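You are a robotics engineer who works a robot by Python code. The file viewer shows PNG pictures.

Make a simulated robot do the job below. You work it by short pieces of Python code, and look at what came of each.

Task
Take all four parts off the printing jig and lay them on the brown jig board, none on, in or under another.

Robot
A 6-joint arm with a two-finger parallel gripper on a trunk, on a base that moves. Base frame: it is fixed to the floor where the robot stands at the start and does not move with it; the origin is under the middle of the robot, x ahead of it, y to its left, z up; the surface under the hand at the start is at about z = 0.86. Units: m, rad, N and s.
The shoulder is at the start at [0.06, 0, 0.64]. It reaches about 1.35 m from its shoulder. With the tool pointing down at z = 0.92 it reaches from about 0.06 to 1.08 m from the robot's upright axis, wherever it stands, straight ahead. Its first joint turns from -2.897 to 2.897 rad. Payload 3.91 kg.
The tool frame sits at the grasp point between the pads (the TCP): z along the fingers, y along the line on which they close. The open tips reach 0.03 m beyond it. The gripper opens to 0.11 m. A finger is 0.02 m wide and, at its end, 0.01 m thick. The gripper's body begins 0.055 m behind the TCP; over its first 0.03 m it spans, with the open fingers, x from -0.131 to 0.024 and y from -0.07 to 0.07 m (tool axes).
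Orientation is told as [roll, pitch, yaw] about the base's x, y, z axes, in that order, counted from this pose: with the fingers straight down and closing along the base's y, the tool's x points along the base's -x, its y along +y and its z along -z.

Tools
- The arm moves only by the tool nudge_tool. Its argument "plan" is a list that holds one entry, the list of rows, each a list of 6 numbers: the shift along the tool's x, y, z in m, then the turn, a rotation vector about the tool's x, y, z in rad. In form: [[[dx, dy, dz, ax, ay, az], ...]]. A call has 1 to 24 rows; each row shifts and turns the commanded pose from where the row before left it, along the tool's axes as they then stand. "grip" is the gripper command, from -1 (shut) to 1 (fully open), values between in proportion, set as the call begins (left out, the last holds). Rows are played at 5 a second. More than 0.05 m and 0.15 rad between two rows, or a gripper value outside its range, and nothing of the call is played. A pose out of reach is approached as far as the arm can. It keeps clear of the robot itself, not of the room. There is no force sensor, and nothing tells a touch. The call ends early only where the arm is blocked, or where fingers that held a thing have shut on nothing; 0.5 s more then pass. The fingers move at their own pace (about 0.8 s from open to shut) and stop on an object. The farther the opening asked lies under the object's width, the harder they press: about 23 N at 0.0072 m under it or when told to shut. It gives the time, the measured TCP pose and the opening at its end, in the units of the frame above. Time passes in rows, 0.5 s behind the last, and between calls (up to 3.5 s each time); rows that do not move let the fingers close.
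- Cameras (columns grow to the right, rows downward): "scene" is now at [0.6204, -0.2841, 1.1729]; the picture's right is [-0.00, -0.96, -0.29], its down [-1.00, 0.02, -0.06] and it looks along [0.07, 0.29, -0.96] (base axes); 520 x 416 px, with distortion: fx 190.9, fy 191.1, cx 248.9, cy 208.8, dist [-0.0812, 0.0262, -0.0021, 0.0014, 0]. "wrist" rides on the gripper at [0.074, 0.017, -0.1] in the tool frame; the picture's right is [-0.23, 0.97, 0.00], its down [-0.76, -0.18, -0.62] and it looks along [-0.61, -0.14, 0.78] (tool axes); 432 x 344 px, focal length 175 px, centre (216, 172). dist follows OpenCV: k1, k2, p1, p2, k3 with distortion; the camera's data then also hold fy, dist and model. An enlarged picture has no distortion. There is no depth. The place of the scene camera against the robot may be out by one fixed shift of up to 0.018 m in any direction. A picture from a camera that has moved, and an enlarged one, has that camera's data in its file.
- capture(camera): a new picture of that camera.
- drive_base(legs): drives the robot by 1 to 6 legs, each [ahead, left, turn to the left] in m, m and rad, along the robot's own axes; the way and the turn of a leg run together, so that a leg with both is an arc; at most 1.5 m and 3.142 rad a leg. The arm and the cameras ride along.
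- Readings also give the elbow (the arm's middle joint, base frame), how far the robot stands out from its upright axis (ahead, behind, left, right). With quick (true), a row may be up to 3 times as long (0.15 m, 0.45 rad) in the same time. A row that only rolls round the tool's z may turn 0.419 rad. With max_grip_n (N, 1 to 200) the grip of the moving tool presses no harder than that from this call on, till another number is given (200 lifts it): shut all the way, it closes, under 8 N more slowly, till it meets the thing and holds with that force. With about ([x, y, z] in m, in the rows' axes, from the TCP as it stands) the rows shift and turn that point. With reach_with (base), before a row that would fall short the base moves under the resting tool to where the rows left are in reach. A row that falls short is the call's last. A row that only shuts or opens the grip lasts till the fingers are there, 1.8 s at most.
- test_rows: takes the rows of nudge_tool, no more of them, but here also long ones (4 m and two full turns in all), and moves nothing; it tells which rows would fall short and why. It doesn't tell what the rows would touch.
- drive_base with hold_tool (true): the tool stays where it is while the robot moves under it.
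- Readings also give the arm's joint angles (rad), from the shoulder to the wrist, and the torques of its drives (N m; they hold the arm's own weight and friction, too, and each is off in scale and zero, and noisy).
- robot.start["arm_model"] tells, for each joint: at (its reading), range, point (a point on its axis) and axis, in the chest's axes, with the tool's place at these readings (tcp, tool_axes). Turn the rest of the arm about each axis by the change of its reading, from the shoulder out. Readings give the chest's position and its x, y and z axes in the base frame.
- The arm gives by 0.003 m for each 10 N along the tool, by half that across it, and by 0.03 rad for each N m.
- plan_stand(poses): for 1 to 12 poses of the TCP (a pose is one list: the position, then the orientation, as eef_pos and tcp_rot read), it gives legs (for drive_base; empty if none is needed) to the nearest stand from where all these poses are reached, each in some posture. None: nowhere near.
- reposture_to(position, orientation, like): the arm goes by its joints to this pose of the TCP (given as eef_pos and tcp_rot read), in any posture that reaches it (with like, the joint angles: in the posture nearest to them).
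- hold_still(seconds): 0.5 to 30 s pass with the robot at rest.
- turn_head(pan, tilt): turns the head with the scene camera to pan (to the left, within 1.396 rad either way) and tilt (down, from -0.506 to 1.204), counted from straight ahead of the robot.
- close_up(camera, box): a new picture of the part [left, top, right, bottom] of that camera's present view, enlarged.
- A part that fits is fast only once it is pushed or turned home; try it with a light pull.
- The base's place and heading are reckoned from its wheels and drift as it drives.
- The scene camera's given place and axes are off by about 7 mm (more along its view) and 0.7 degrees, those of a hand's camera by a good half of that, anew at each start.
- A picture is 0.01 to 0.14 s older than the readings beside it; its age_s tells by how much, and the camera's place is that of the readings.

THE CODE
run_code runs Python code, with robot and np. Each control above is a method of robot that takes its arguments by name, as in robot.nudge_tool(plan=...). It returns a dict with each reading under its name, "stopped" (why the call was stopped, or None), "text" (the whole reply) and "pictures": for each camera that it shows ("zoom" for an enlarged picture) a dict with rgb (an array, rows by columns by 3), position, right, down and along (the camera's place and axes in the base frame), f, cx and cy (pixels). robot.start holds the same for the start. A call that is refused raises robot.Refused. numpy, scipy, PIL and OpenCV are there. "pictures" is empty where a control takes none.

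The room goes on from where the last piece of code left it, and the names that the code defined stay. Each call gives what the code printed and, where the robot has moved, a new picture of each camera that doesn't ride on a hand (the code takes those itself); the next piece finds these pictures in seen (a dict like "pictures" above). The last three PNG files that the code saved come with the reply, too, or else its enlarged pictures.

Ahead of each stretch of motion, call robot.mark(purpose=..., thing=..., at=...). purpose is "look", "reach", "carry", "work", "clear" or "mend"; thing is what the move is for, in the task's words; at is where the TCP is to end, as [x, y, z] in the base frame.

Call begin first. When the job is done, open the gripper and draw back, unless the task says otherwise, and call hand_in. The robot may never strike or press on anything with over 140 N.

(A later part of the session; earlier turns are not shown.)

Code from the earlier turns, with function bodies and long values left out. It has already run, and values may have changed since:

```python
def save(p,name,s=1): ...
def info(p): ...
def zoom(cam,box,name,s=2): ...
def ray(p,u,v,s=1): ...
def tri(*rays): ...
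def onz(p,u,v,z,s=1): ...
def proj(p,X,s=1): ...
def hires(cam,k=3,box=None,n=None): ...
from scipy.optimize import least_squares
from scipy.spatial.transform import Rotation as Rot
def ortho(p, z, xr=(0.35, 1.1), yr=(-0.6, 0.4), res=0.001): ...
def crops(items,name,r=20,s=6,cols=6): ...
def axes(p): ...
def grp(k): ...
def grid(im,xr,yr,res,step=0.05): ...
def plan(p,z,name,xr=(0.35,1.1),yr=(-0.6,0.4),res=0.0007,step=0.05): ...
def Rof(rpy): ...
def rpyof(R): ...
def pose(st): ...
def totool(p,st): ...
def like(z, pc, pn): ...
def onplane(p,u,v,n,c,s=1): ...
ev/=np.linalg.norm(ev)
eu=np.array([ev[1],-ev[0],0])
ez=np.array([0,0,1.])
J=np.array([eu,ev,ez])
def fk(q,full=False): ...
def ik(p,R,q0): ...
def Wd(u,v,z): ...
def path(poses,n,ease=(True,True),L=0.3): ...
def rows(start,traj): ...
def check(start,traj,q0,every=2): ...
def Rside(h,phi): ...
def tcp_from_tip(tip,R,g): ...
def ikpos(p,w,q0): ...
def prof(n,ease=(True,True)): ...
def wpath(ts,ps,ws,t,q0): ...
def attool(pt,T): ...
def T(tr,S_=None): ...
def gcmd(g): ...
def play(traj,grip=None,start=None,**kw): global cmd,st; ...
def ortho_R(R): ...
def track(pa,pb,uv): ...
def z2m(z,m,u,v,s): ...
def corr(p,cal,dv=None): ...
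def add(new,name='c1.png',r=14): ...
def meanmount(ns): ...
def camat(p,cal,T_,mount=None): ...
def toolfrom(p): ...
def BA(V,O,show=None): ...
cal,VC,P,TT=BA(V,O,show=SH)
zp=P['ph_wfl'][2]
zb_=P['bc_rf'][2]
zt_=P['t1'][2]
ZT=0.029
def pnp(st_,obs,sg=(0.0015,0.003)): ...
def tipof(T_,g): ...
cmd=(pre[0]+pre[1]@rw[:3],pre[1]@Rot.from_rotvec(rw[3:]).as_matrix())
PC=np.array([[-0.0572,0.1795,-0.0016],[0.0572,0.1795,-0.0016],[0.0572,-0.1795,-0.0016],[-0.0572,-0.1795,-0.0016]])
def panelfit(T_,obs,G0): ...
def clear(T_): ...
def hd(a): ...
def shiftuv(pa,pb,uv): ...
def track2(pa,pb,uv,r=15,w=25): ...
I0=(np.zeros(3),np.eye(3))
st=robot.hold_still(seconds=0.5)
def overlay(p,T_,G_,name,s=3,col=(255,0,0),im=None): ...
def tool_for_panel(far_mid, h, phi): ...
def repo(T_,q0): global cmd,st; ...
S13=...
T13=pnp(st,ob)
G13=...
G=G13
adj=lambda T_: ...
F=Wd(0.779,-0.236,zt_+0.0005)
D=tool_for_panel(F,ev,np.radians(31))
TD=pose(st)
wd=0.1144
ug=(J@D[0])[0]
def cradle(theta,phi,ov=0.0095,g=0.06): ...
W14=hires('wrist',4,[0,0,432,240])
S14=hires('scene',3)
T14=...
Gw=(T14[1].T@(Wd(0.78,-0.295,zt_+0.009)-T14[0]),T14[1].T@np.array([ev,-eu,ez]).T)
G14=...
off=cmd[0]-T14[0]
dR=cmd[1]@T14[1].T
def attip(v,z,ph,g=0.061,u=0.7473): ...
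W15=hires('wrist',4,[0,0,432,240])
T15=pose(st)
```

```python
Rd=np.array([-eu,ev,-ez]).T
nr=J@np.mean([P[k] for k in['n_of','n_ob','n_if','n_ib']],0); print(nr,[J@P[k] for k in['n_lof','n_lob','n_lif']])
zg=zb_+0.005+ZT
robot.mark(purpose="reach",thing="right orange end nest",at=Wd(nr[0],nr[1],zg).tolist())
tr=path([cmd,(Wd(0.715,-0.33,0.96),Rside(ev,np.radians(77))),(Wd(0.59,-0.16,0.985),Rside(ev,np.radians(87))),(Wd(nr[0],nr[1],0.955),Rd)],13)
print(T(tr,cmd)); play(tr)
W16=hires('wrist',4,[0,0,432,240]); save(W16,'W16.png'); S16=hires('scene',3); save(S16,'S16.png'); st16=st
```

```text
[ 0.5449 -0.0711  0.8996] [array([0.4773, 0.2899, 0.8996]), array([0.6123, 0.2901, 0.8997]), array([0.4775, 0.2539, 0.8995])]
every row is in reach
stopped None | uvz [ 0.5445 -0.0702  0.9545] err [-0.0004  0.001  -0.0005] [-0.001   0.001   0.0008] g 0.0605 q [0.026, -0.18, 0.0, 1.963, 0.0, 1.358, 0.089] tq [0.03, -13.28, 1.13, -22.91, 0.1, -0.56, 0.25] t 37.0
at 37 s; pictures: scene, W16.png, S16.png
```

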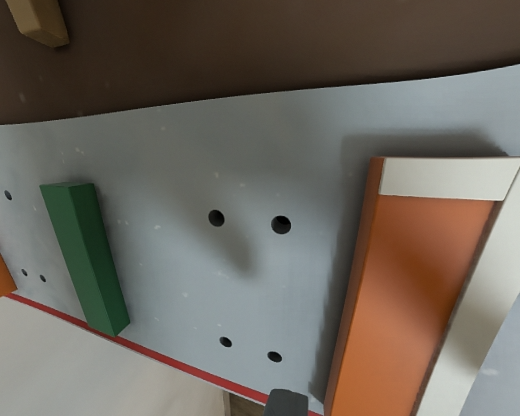

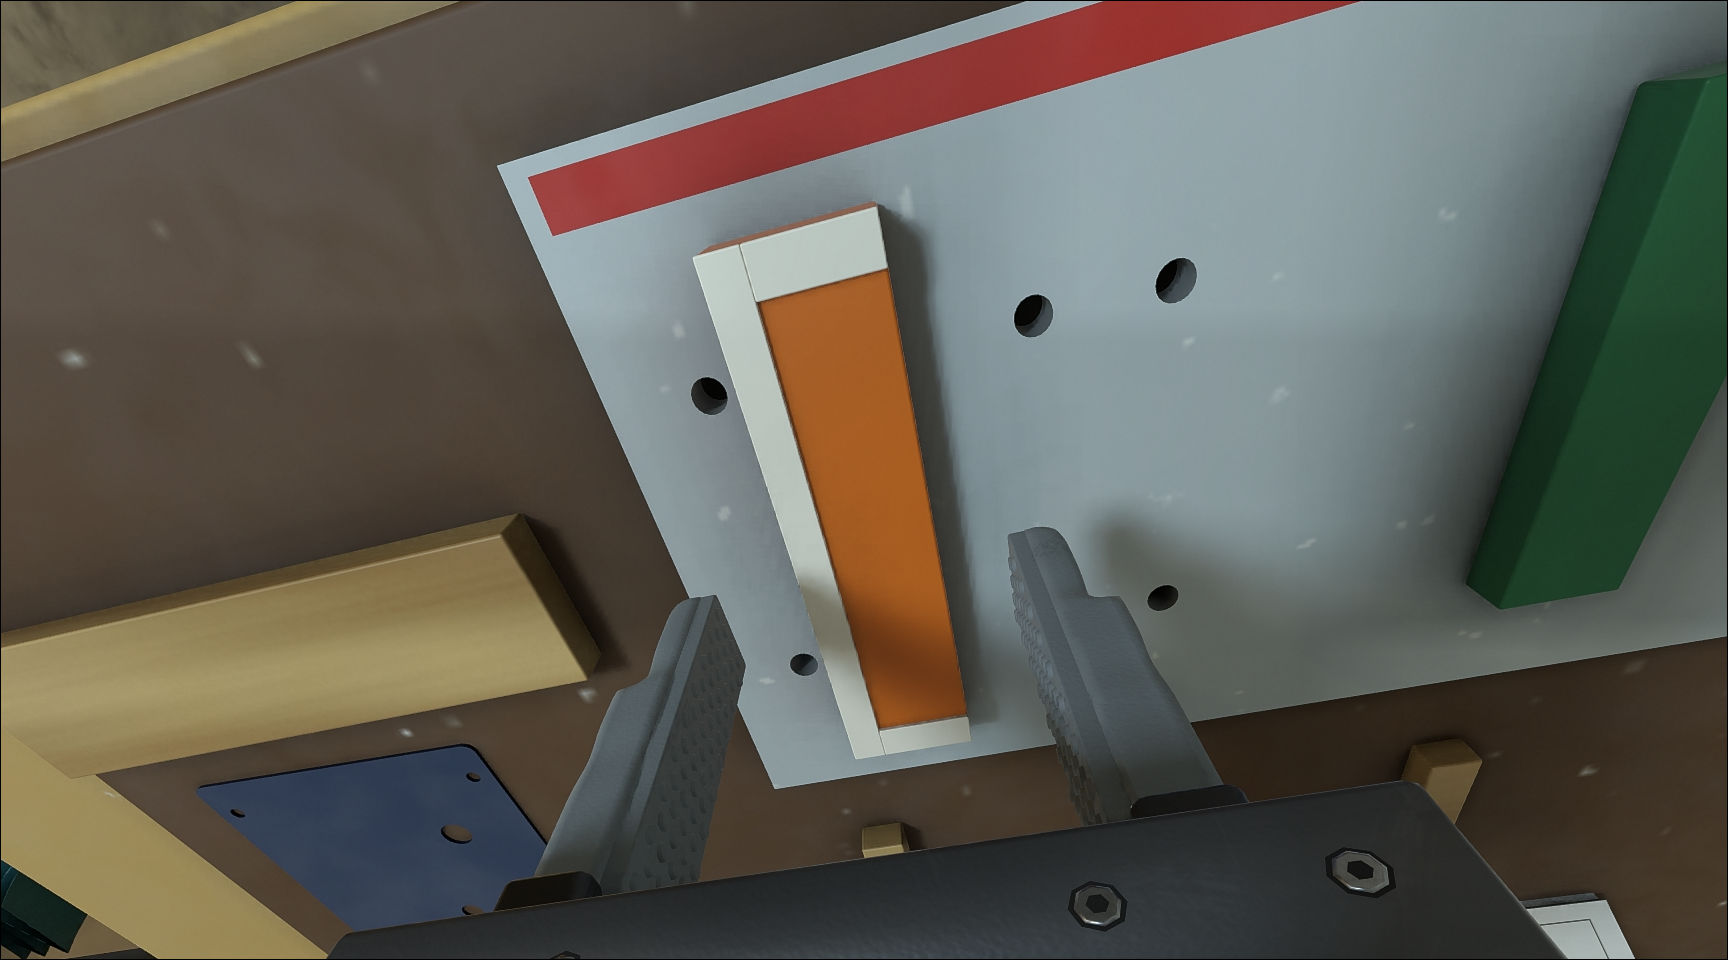

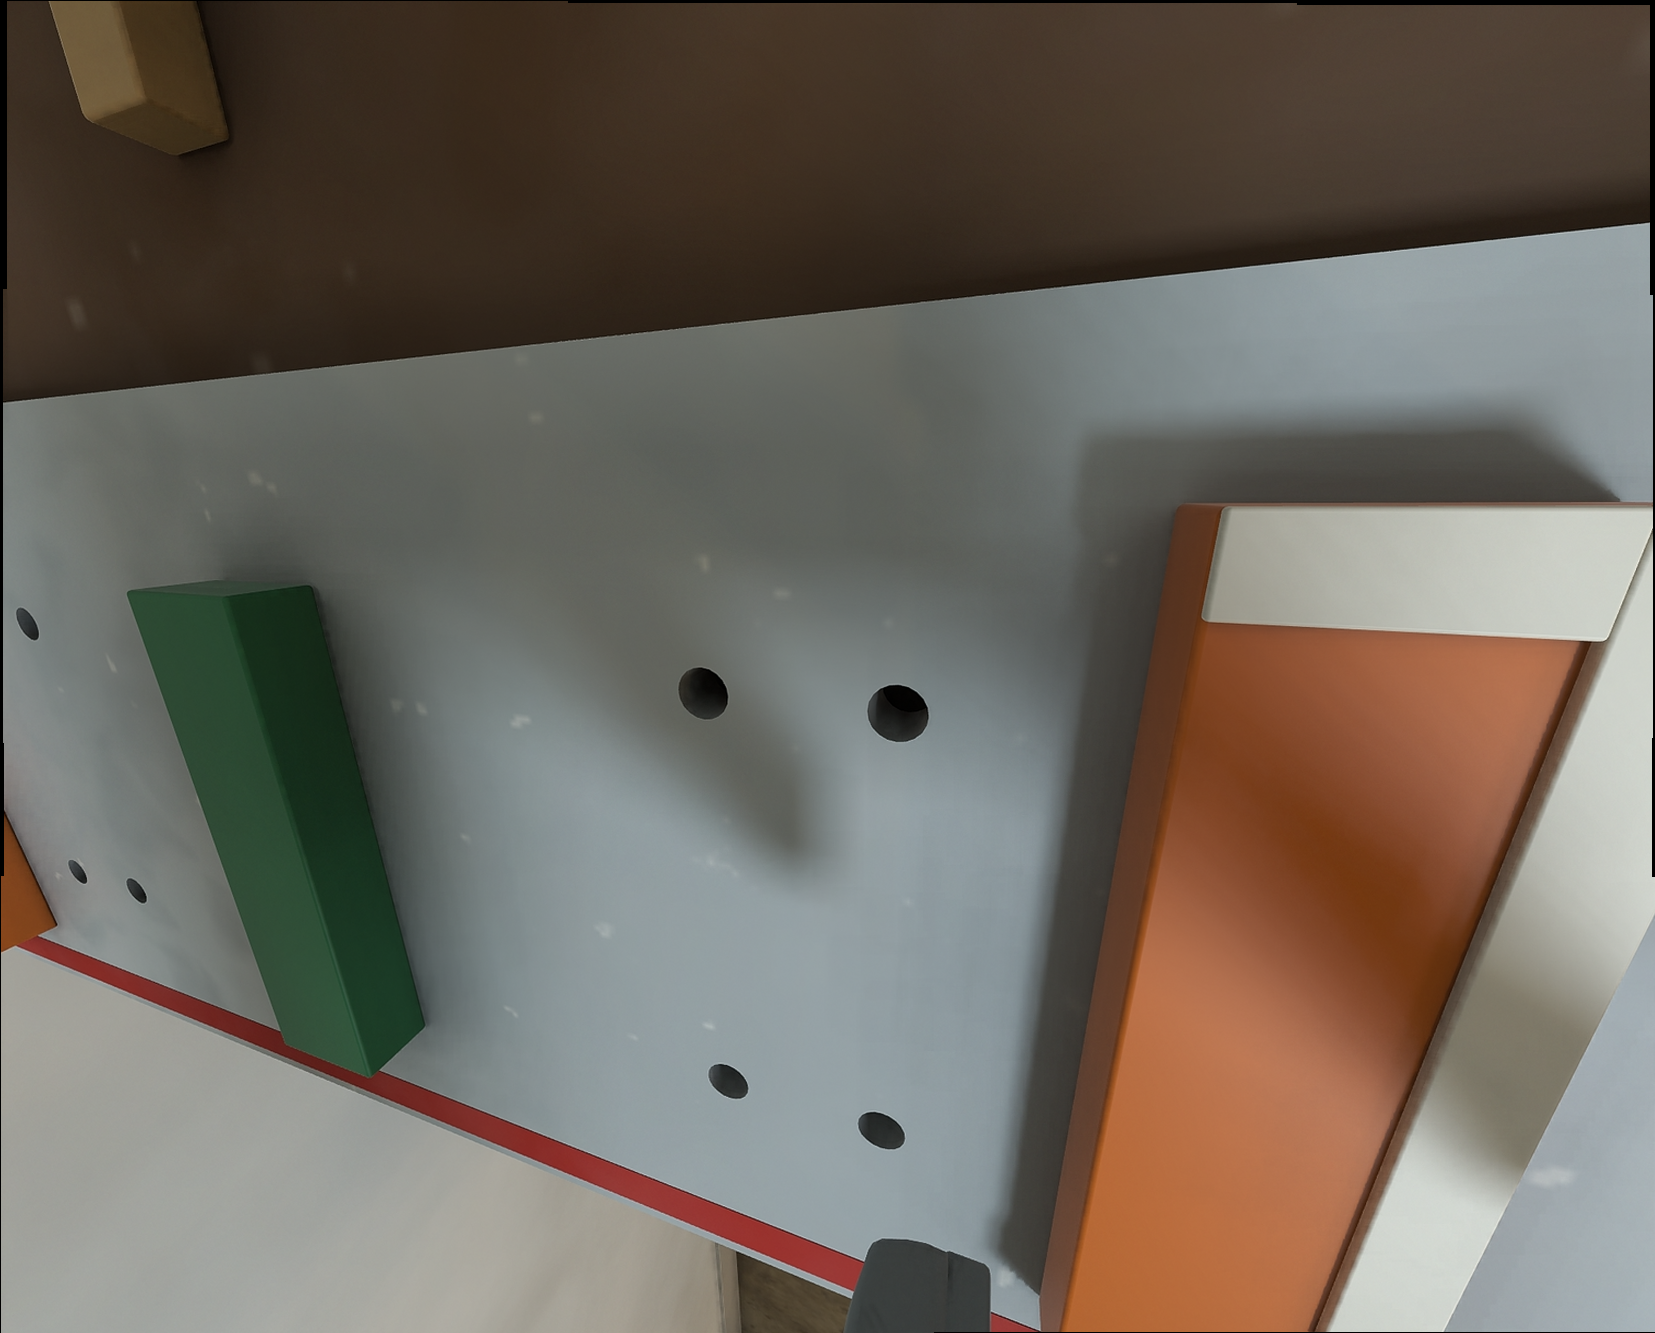

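```python
T16=pnp(st,[(W16,'bc_rf',(497,165.5)),(W16,'bc_rb',(775,789)),(W16,'bh_rf',(709,396)),(W16,'bh_rb',(804,664.5)),(W16,'n_of',(693,257)),(W16,'n_ob',(856,759)),(W16,'n_if',(877.5,205)),(W16,'n_ib',(971,740.5)),(W16,'t6',(405.5,733)),(W16,'t14',(1588,771)),(W16,'wood_lf',(500,533)),(S16,'n_ib',(1222,506))])
cw=camat(W16,cal,T16); cs=camat(S16,cal,T16)
print('holes',[J@onz(cw,*uv,zb_) for uv in [(1033.5,316),(1176,280)]])
print('green',[J@onz(cs,*uv,zp-0.0016) for uv in [(127,592),(228,597),(371,1077),(284,1042)]])
print('panel',[J@onz(cw,*uv,zt_+0.0016) for uv in [(238,813.5),(474,777)]])
off=cmd[0]-T16[0]; dR=cmd[1]@T16[1].T; print(J@off,J@Rot.from_matrix(dR).as_rotvec())
assert np.linalg.norm(off)<0.004
gn=adj((Wd(nr[0],nr[1],zg),Rd))
play(path([cmd,gn],4)); play([cmd],grip=-1)
if 0.03<st['grip_width']<0.04:
    robot.mark(purpose="carry",thing="right orange end nest",at=Wd(0.665,-0.165,0.915).tolist())
    play(path([cmd,(cmd[0]+0.028*ez,cmd[1])],5))
W17=hires('wrist',4,[0,0,432,240]); save(W17,'W17.png'); S17=hires('scene',3); save(S17,'S17.png'); st17=st
```

```text
pnp d [-0.0003 -0.0005 -0.0002] [ 0.0039 -0.0017 -0.0005] res [  -0.9    0.8    1.    -0.3   -0.    -1.1    0.3   -0.6    0.4   -0.2    1.6   -1.1    0.4   -1.     2.8   -1.6    0.5    0.3 -456.4   42.3    0.3
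    1.5    1.    -0.1]
holes [array([ 0.5054, -0.0243,  0.8847]), array([0.5053, 0.0057, 0.8847])]
green [array([0.5986, 0.1132, 0.8986]), array([0.5989, 0.0849, 0.8986]), array([0.4925, 0.0858, 0.8986]), array([0.4925, 0.1139, 0.8986])]
panel [array([ 0.6114, -0.333 ,  0.8743]), array([ 0.6141, -0.2338,  0.8743])]
[ 0.0008 -0.0005  0.0007] [-0.0029  0.0007 -0.0003]
stopped None | uvz [ 0.5446 -0.0715  0.919 ] err [-0.001   0.0001 -0.0004] [0.0019 0.0003 0.001 ] g 0.0605 q [0.028, -0.169, 0.0, 2.019, 0.0, 1.292, 0.087] tq [1.66, -15.04, 0.92, -22.13, -0.01, -0.58, 0.09] t 38.1
stopped None | uvz [ 0.5446 -0.0713  0.9193] err [-0.0011  0.0003 -0.0001] [-0.0051  0.0033  0.0011] g 0.0355 q [0.023, -0.169, 0.0, 2.019, -0.007, 1.292, 0.094] tq [-0.35, -14.27, 1.15, -22.47, -0.09, -0.45, 0.24] t 38.8
stopped None | uvz [ 0.5473 -0.0713  0.9487] err [0.0016 0.0003 0.0013] [-0.0071  0.0033  0.0011] g 0.0355 q [0.023, -0.176, 0.0, 1.972, -0.007, 1.347, 0.094] tq [1.07, -13.53, 0.97, -23.92, 0.12, -0.45, 0.24] t 40.1
at 40 s; pictures: scene, W17.png, S17.png
```

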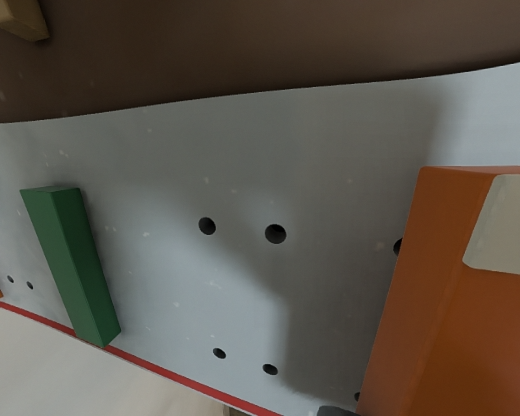

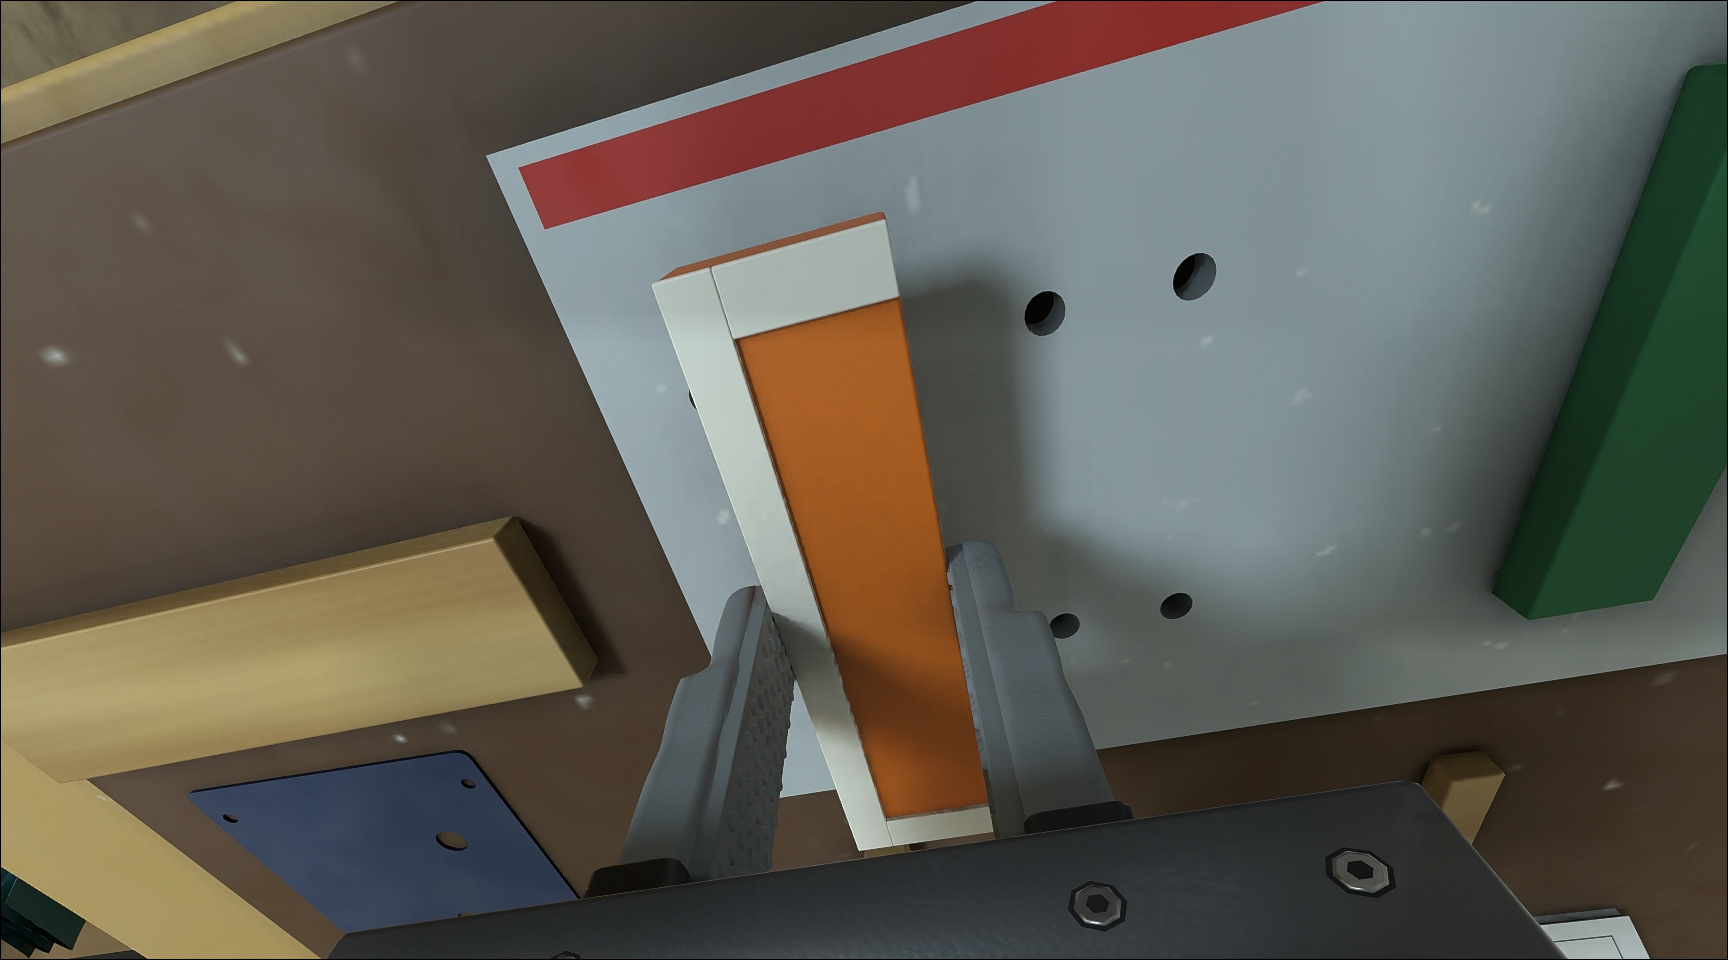

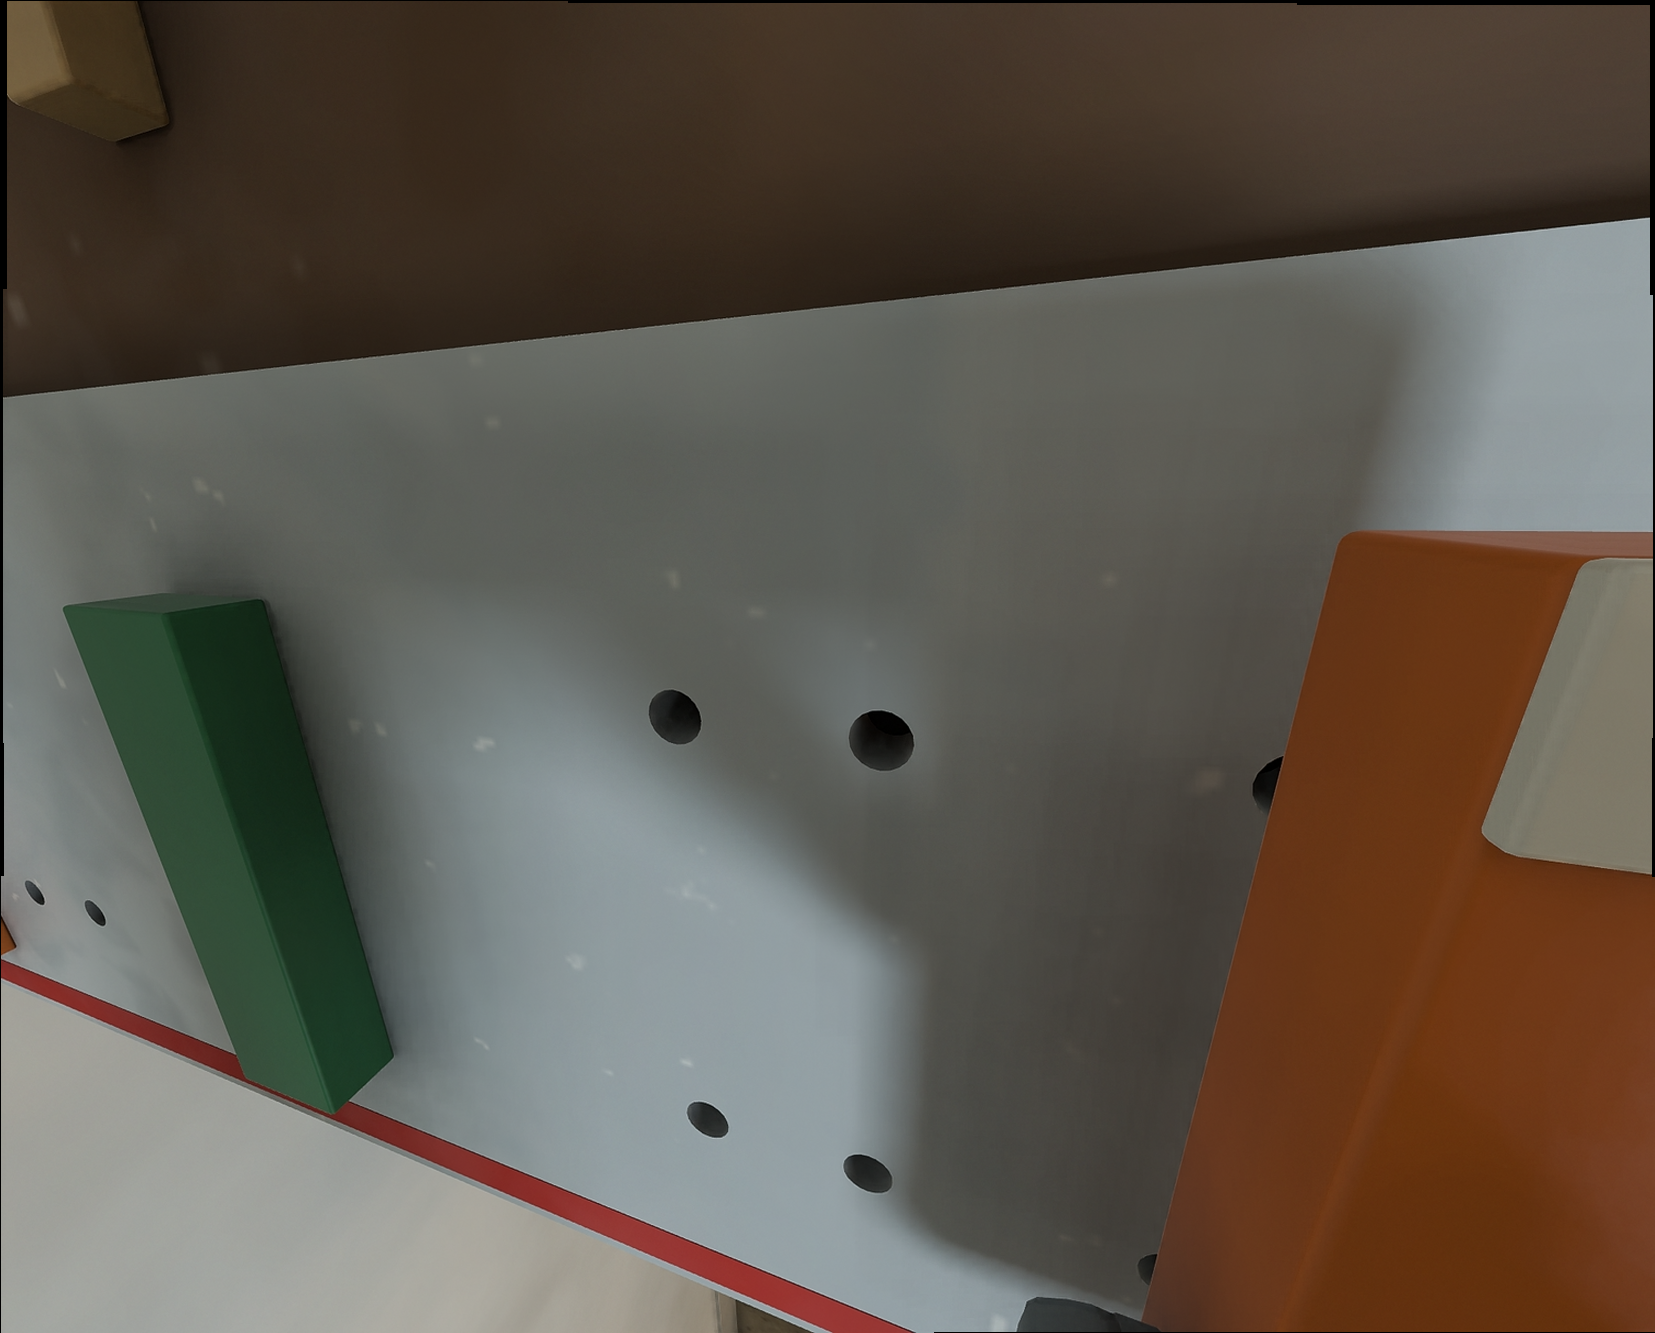

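```python
P['bh_1f']=onz(cw,1033.5,316,zb_); P['bh_2f']=onz(cw,1176,280,zb_); P['bh_2b']=onz(cw,1163,598,zb_)
T17=pnp(st,[(W17,'bc_rf',(486,155.5)),(W17,'bh_1f',(1045,313.5)),(W17,'bh_2f',(1194.5,276.5)),(W17,'bh_2b',(1176.5,606)),(W17,'t6',(400,738.5)),(W17,'wood_lf',(493.5,538)),(S17,'bh_2b',(675,717)),(S17,'bh_2f',(708,1119.5)),(S17,'bh_1f',(868,1173.5))])
cs=camat(S17,cal,T17); print('hole edge',J@onz(cs,1252.5,788,zb_),J@onz(cs,1137.5,1267,zb_),'dia',np.linalg.norm(onz(cs,849,740,zb_)-onz(cs,914,741,zb_)))
def boxfit(p,model,uvs,G0):
    q=camat(p,cal,I0)
    def mk(x): return (G0[0]+x[:3],Rot.from_rotvec(x[3:]).as_matrix()@G0[1])
    s=least_squares(lambda x:np.r_[np.ravel([proj(q,mk(x)[0]+mk(x)[1]@m)-uv for m,uv in zip(np.array(model),uvs)]),x[3]/0.003],np.zeros(6),x_scale=0.001); print('fit',s.x,s.fun.round(1)); return mk(s.x)
NM=[[0.0675,-0.018,0],[0.0675,0.018,0],[-0.0675,-0.018,0],[-0.0675,0.018,0]]
Gn=boxfit(W17,NM,[(652,285),(886.5,218),(859,851),(994,834)],(np.array([0,0,0.019]),np.eye(3))); print(Gn[0])
h1=zoom('wrist',[248,67,275,89],'h1.png',2.4); im=np.clip((h1['rgb']/255.)**0.55*255,0,255).astype(np.uint8); save(dict(rgb=im),'h1.png',2.4)
c_=like(h1,camat(W17,cal,T17),W17); print([proj(c_,P['bh_1f']+0.004*(eu+ev)/2**.5-d_*ez,2.4).round() for d_ in (0,0.006,0.009,0.012)])
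```

```text
pnp d [-0.0014  0.0001 -0.0005] [ 0.0029  0.0002 -0.0003] res [ 0.2  0.4 -0.8 -0.3 -0.9 -0.7 -0.4  0.1 -0.1 -0.1 -0.4 -0.9 -1.5 -1.8 -0.5  0.3  0.1  0.1]
hole edge [ 0.5845 -0.0648  0.8847] [ 0.5049 -0.0649  0.8847] dia 0.00841213278215897
fit [-0.0001  0.0003 -0.0003 -0.0011 -0.0124  0.0005] [-0.3 -1.1  0.1  1.1 -0.3  1.3  0.7 -1.4 -0.4]
[-0.0001  0.0003  0.0187]
[array([634., 526.]), array([581., 471.]), array([555., 445.]), array([530., 420.])]
at 40 s; pictures: h1.png
```

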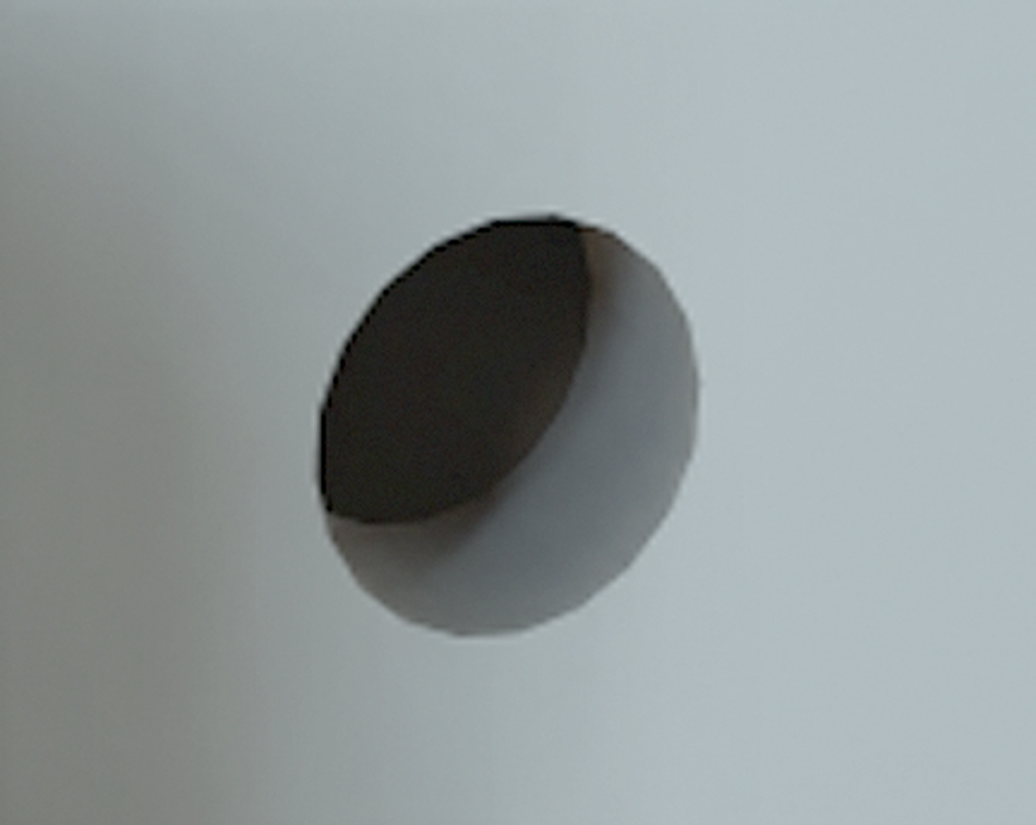

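```python
off=np.array(Wd(0,0,0.0003)); dR=Rot.from_rotvec(-0.002*eu).as_matrix()
def layT(u,v,tilt,Gp,depth,h,yaw=0):
    # part frame = tool axes; its bottom centre goes to (u,v,board+h); tilt>0 lowers the -y side
    Rw=Rot.from_rotvec(ez*np.radians(yaw)).as_matrix()@Rside(ev,np.radians(90-tilt))
    top=Wd(u,v,zt_+h)-Rw[:,2]*depth; R=Rw@Gp[1].T; return (top-R@Gp[0],R)
L1=adj(layT(0.665,-0.168,22,Gn,0.015,0.0092)); print(J@L1[0])
tr=path([cmd,(Wd(0.60,-0.125,0.958),Rside(ev,np.radians(80))),(L1[0]+Wd(-0.004,0.003,0.018),L1[1]),L1],12); print(T(tr,cmd))
play(tr)
save(robot.capture(camera='wrist')['pictures']['wrist'],'wa.png',2)
robot.mark(purpose="clear",thing="right orange end nest",at=(L1[0]-0.03*L1[1][:,2]).tolist())
play([(cmd[0]+0.0005*ez,cmd[1]),(cmd[0]+0.001*ez,cmd[1])],grip=gcmd(0.053))
W18=hires('wrist',4,[0,0,432,240]); save(W18,'W18.png'); st18=st
```

```text
[ 0.6651 -0.1808  0.9133]
every row is in reach
stopped None | uvz [ 0.6639 -0.1797  0.9145] err [-0.0012  0.0011  0.0012] [-0.0009 -0.0033  0.0007] g 0.0355 q [0.347, 0.063, 0.0, 1.817, 0.375, 1.375, -0.328] tq [-0.05, -29.6, 0.73, -22.32, 0.69, -0.29, 0.29] t 43.6
stopped None | uvz [ 0.6651 -0.1813  0.9154] err [-0.     -0.0005  0.0011] [-0.0009 -0.0023  0.0007] g 0.0526 q [0.349, 0.063, 0.0, 1.815, 0.375, 1.379, -0.328] tq [-0.05, -30.3, 1.06, -22.48, 0.51, -0.08, 0.15] t 44.4
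at 44 s; pictures: scene, wa.png, W18.png
```

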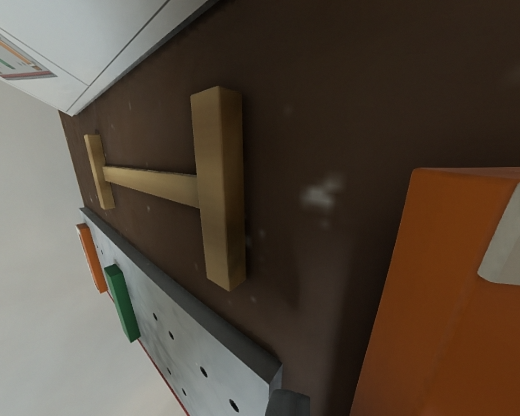

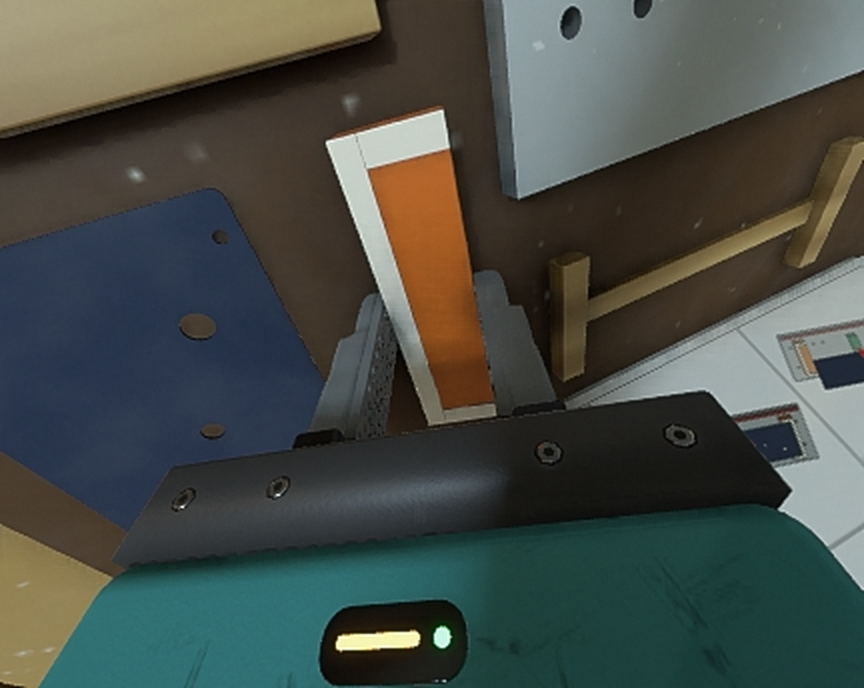

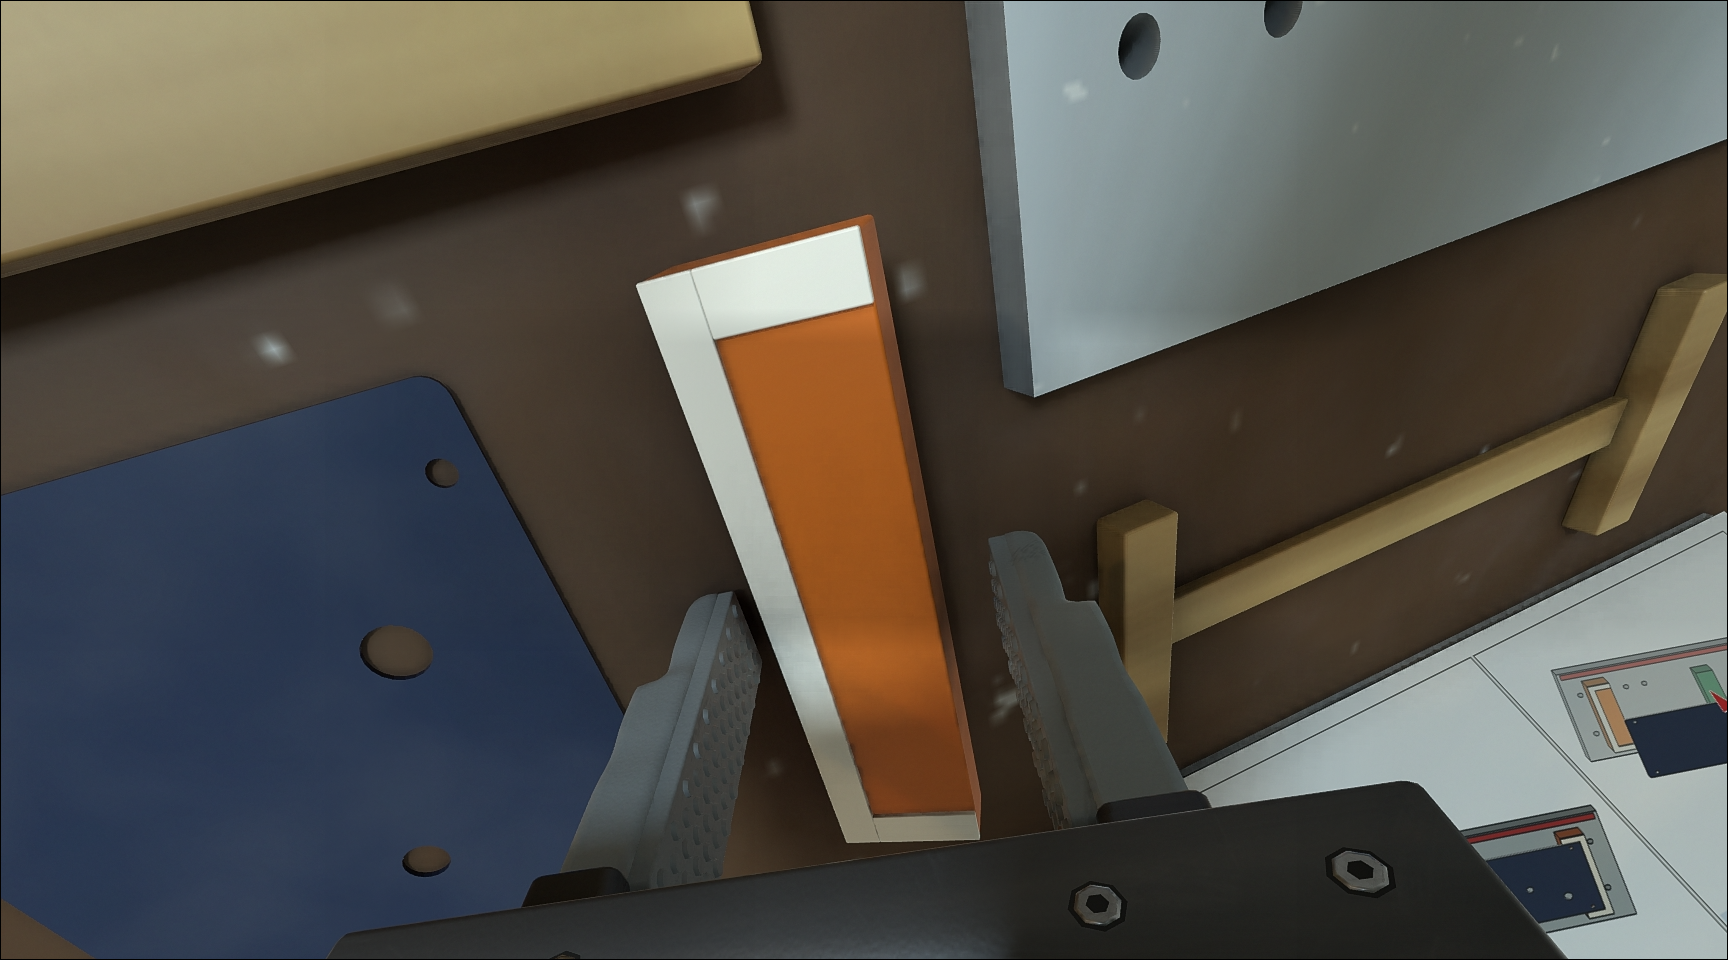

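```python
def boxfit2(p,T_,model,uvs,G0):
    q=camat(p,cal,I0)
    def mk(x): return (G0[0]+x[:3],Rot.from_rotvec(x[3:]).as_matrix()@G0[1])
    s=least_squares(lambda x:np.ravel([proj(q,mk(x)[0]+mk(x)[1]@m)-uv for m,uv in zip(np.array(model),uvs)]),np.zeros(6),x_scale=0.001); print('fit',s.x,s.fun.round(1)); g,Rg=mk(s.x); return (T_[0]+T_[1]@g,T_[1]@Rg)
N1=boxfit2(W18,pose(st),NM+[[0.0675,0.018,0.015]],[(635.5,285),(860,224.5),(846.5,843),(980,840),(873,213)],Gn)
tl=np.degrees(np.arcsin(N1[1][2,1])); print('tilt',tl,'L',0.016*np.tan(np.radians(tl)),'low edge',J@(N1[0]+N1[1]@[0,-0.018,0.015]))
gu,gv=0.5452,0.1003; zg2=zb_+0.0055+ZT
robot.mark(purpose="reach",thing="green middle support",at=Wd(gu,gv,zg2).tolist())
tr=path([cmd,(cmd[0]-0.026*cmd[1][:,2],cmd[1]),(Wd(0.635,-0.13,0.975),Rside(ev,np.radians(75))),(Wd(0.56,0.06,0.975),Rside(ev,np.radians(88))),adj((Wd(gu,gv,0.95),Rd))],14); print(T(tr,cmd))
play(tr)
W19=hires('wrist',4,[0,0,432,240]); save(W19,'W19.png'); S19=hires('scene',3); save(S19,'S19.png'); st19=st
```

```text
fit [ 0.0003 -0.0037  0.0009 -0.1421 -0.0012 -0.0024] [-0.2 -0.7 -0.6  0.5 -0.4  0.6  0.6 -0.7  0.6  0.2]
tilt 29.97461473782622 L 0.009228154853570444 low edge [ 0.6648 -0.1853  0.874 ]
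every row is in reach
stopped None | uvz [0.5465 0.0987 0.9489] err [ 0.0013 -0.0016 -0.0014] [0.003  0.004  0.0028] g 0.0526 q [-0.298, -0.105, 0.0, 1.901, 0.003, 1.346, 0.412] tq [1.4, -19.29, 0.67, -23.14, 0.18, -0.58, 0.25] t 48.3
at 48 s; pictures: scene, W19.png, S19.png
```

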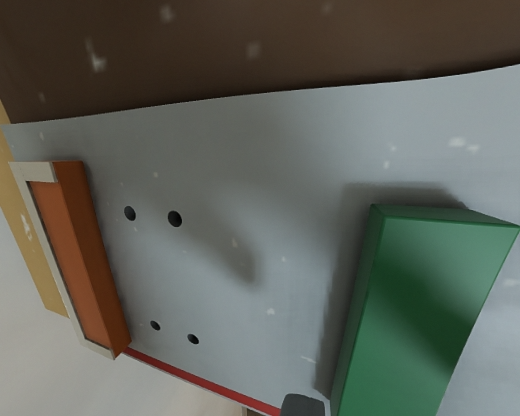

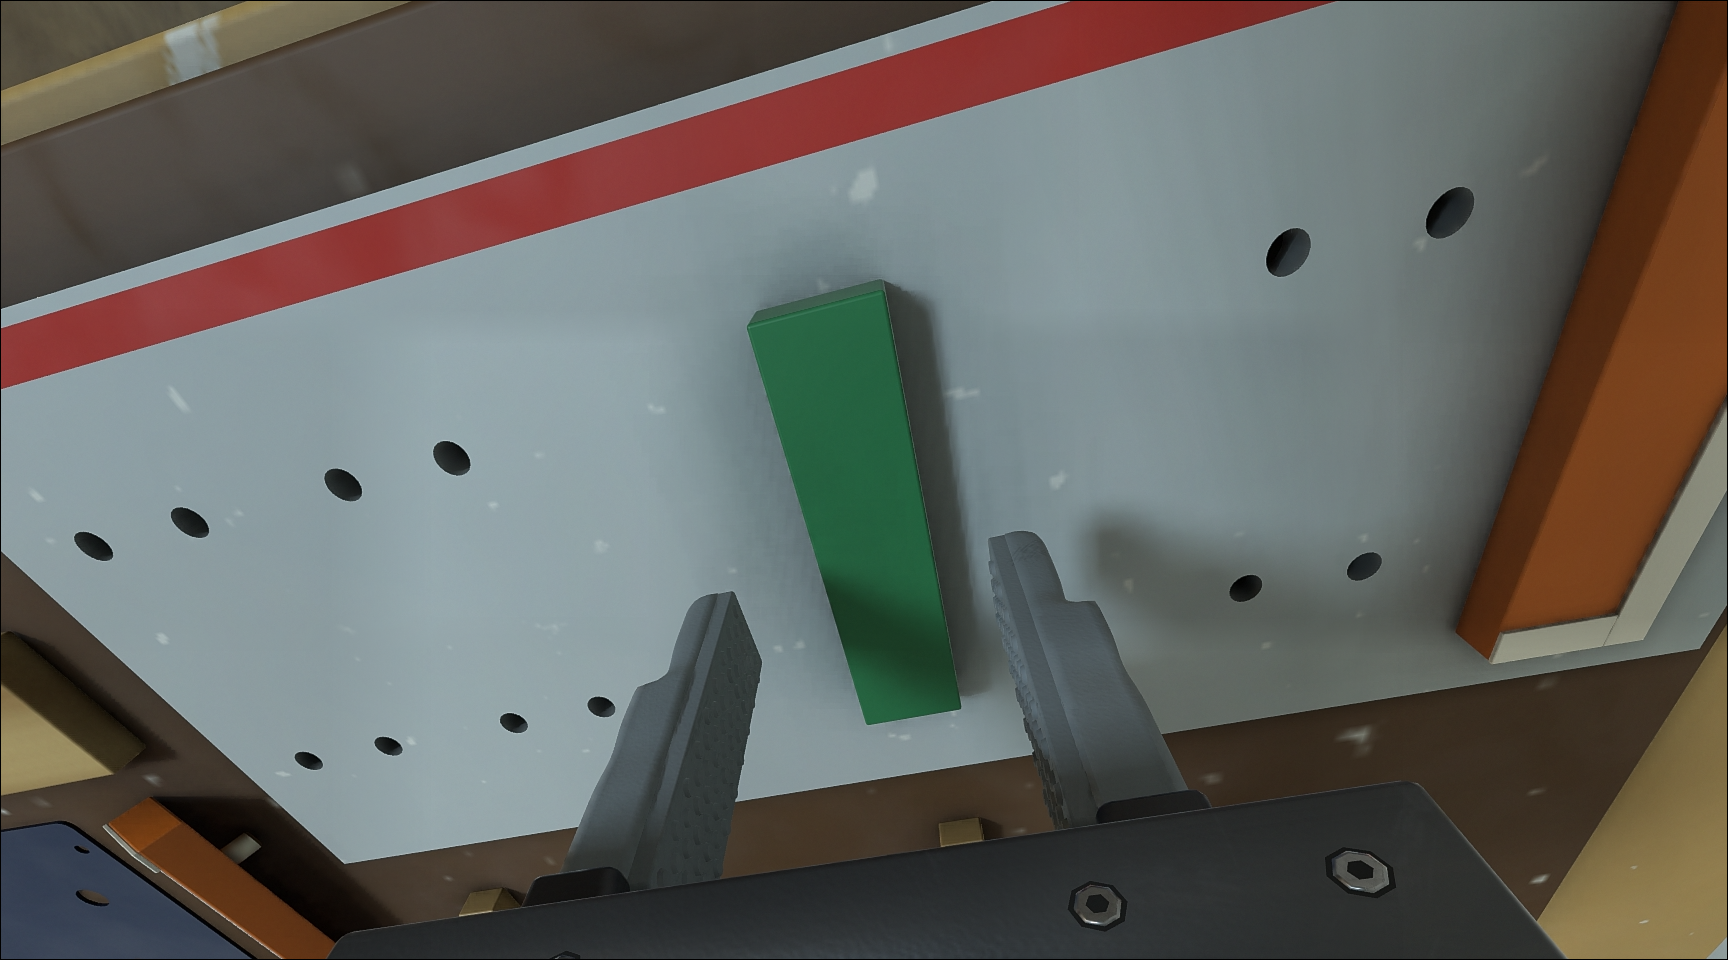

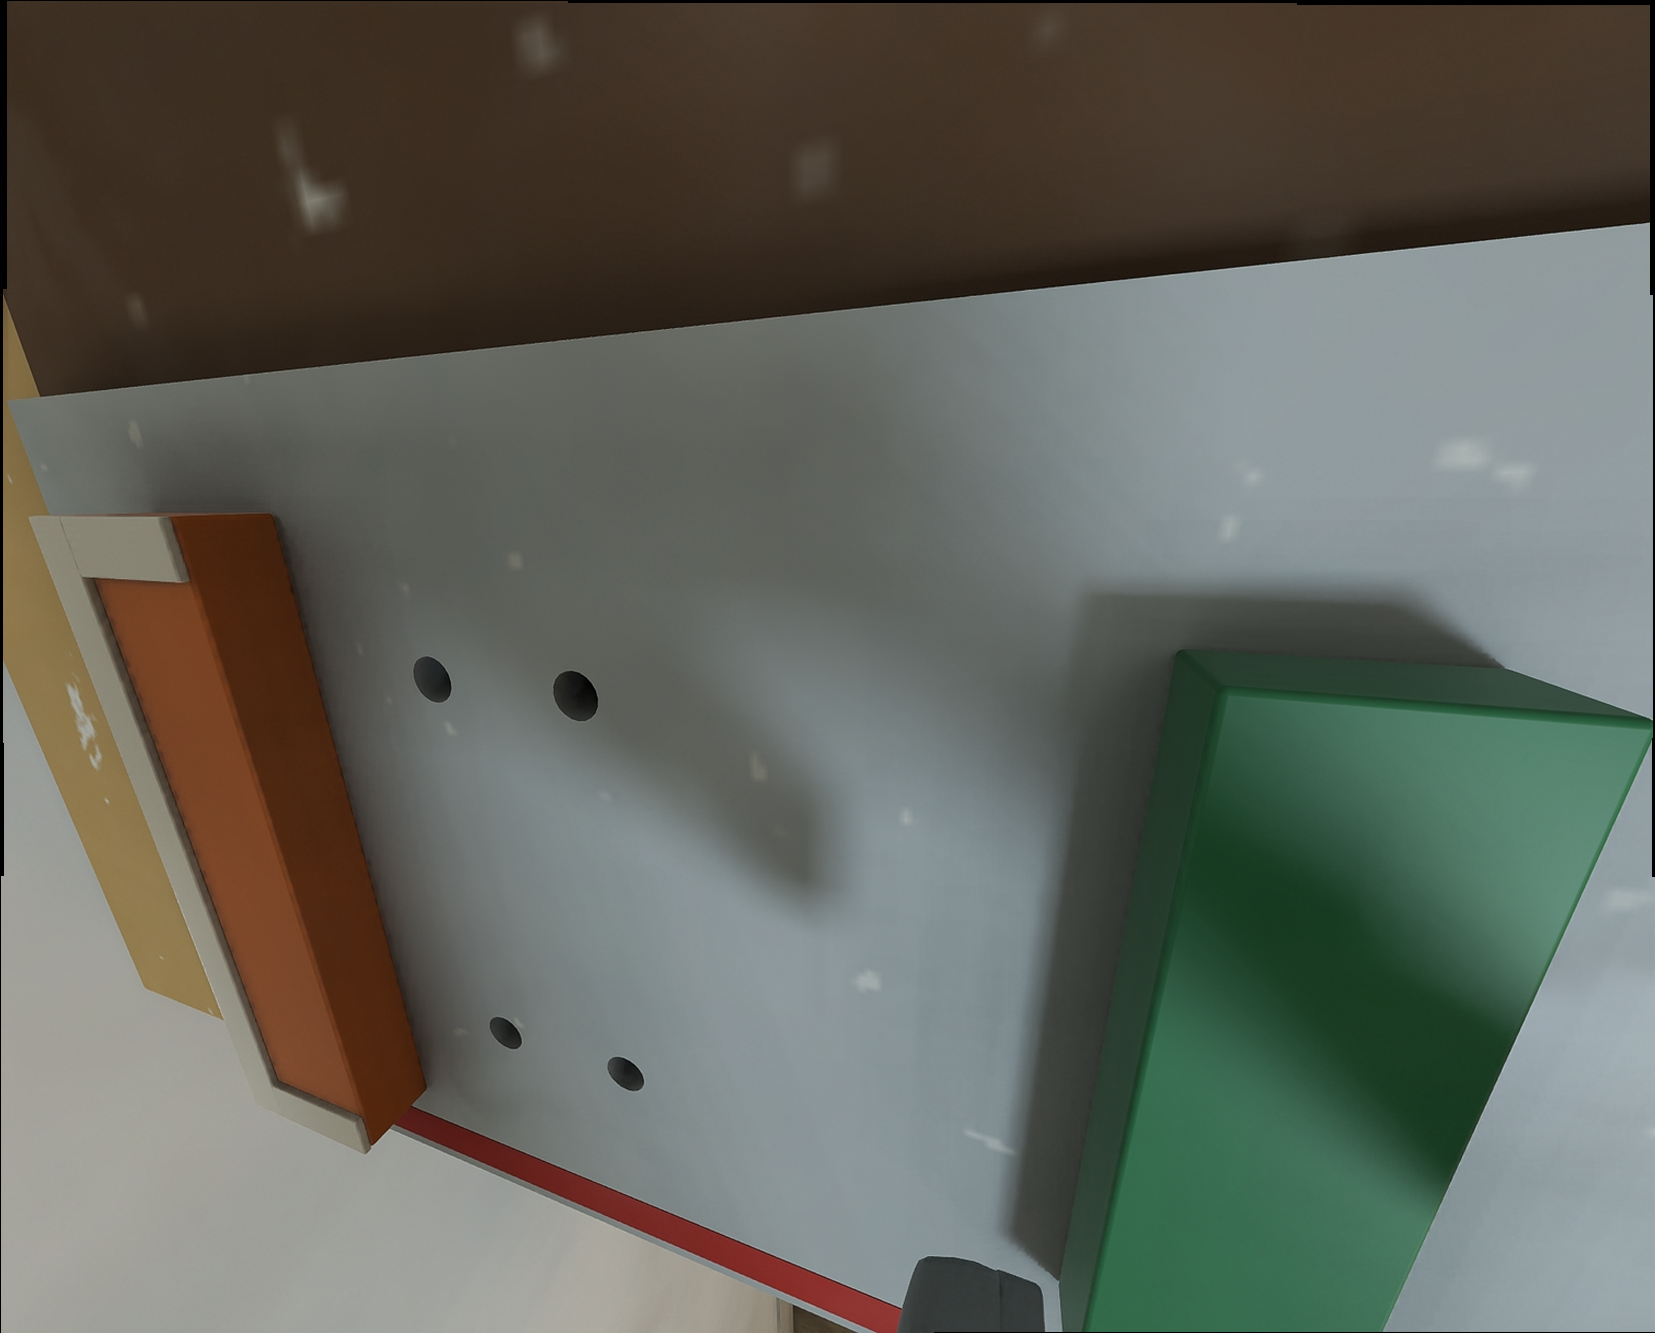

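```python
T19=pnp(st,[(W19,'bh_rf',(93.5,546.5)),(W19,'bh_rb',(308.5,761)),(W19,'bh_1f',(343,485)),(W19,'bh_2f',(451.5,458)),(W19,'bh_2b',(601,706.5)),(W19,'bc_rb',(344,864)),(W19,'bc_lb',(1700,649)),(W19,'n_lob',(1645,639)),(W19,'bc_spot',(864,185)),(S19,'n_lob',(28,516)),(S19,'n_lif',(369,1156))])
cw=camat(W19,cal,T19); gc=np.array([J@onz(cw,*uv,zp-0.0016) for uv in [(746,326),(885,288),(867,725),(961,709)]]); print(gc,gc.mean(0))
def vplane(c,uv): o,d=ray(c,*uv); d=d*[1,1,0]; return (o*[1,1,0],d/np.linalg.norm(d))
print('room corner',J@tri(vplane(VC['S5'],(500,797)),vplane(camat(S13,cal,T13),(200,231)),vplane(VC['S1'],(130,287)))[0])
assert abs(gc.mean(0)[1]-gv)<0.003
gg=adj((Wd(gu-0.008,gv,zb_+0.0065+ZT),Rd))
play(path([cmd,gg],4)); play([cmd],grip=-1)
if 0.022<st['grip_width']<0.032:
    robot.mark(purpose="carry",thing="green middle support",at=Wd(0.692,0.15,0.914).tolist())
    play(path([cmd,(cmd[0]+0.026*ez,cmd[1])],4))
W20=hires('wrist',4,[100,40,330,240]); save(W20,'W20.png'); st20=st
```

```text
pnp d [-0.0011  0.0004  0.0013] [-0.0013 -0.0013 -0.0002] res [-0.4 -0.7 -0.6 -0.6  0.7  1.   0.3  1.   0.2  1.7  0.7 -0.4 -3.5 -0.  -1.2 -2.  -0.2 -0.8 -2.2  3.  -0.5 -0.9]
[[0.4914 0.0869 0.8986]
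 [0.4911 0.1149 0.8986]
 [0.5984 0.087  0.8986]
 [0.5984 0.1143 0.8986]] [0.5448 0.1008 0.8986]
room corner [1.1471 0.5001 0.    ]
stopped None | uvz [0.5387 0.1002 0.9225] err [ 0.0015 -0.0001  0.002 ] [0.003  0.004  0.0028] g 0.0526 q [-0.307, -0.106, 0.0, 1.955, 0.002, 1.293, 0.421] tq [0.02, -19.69, 0.6, -22.21, 0.02, -0.6, 0.23] t 49.4
stopped None | uvz [0.5384 0.1001 0.9222] err [ 0.0012 -0.0002  0.0017] [0.002  0.004  0.0028] g 0.027 q [-0.307, -0.106, 0.0, 1.955, 0.002, 1.295, 0.421] tq [-0.25, -19.13, 1.04, -22.53, 0.04, -0.26, 0.17] t 50.3
stopped None | uvz [0.5356 0.0999 0.9456] err [-0.0016 -0.0004 -0.0009] [0.002  0.006  0.0028] g 0.027 q [-0.305, -0.117, 0.0, 1.92, 0.002, 1.34, 0.419] tq [0.57, -18.84, 1.02, -23.72, 0.05, -0.39, 0.29] t 51.5
at 52 s; pictures: scene, W20.png
```

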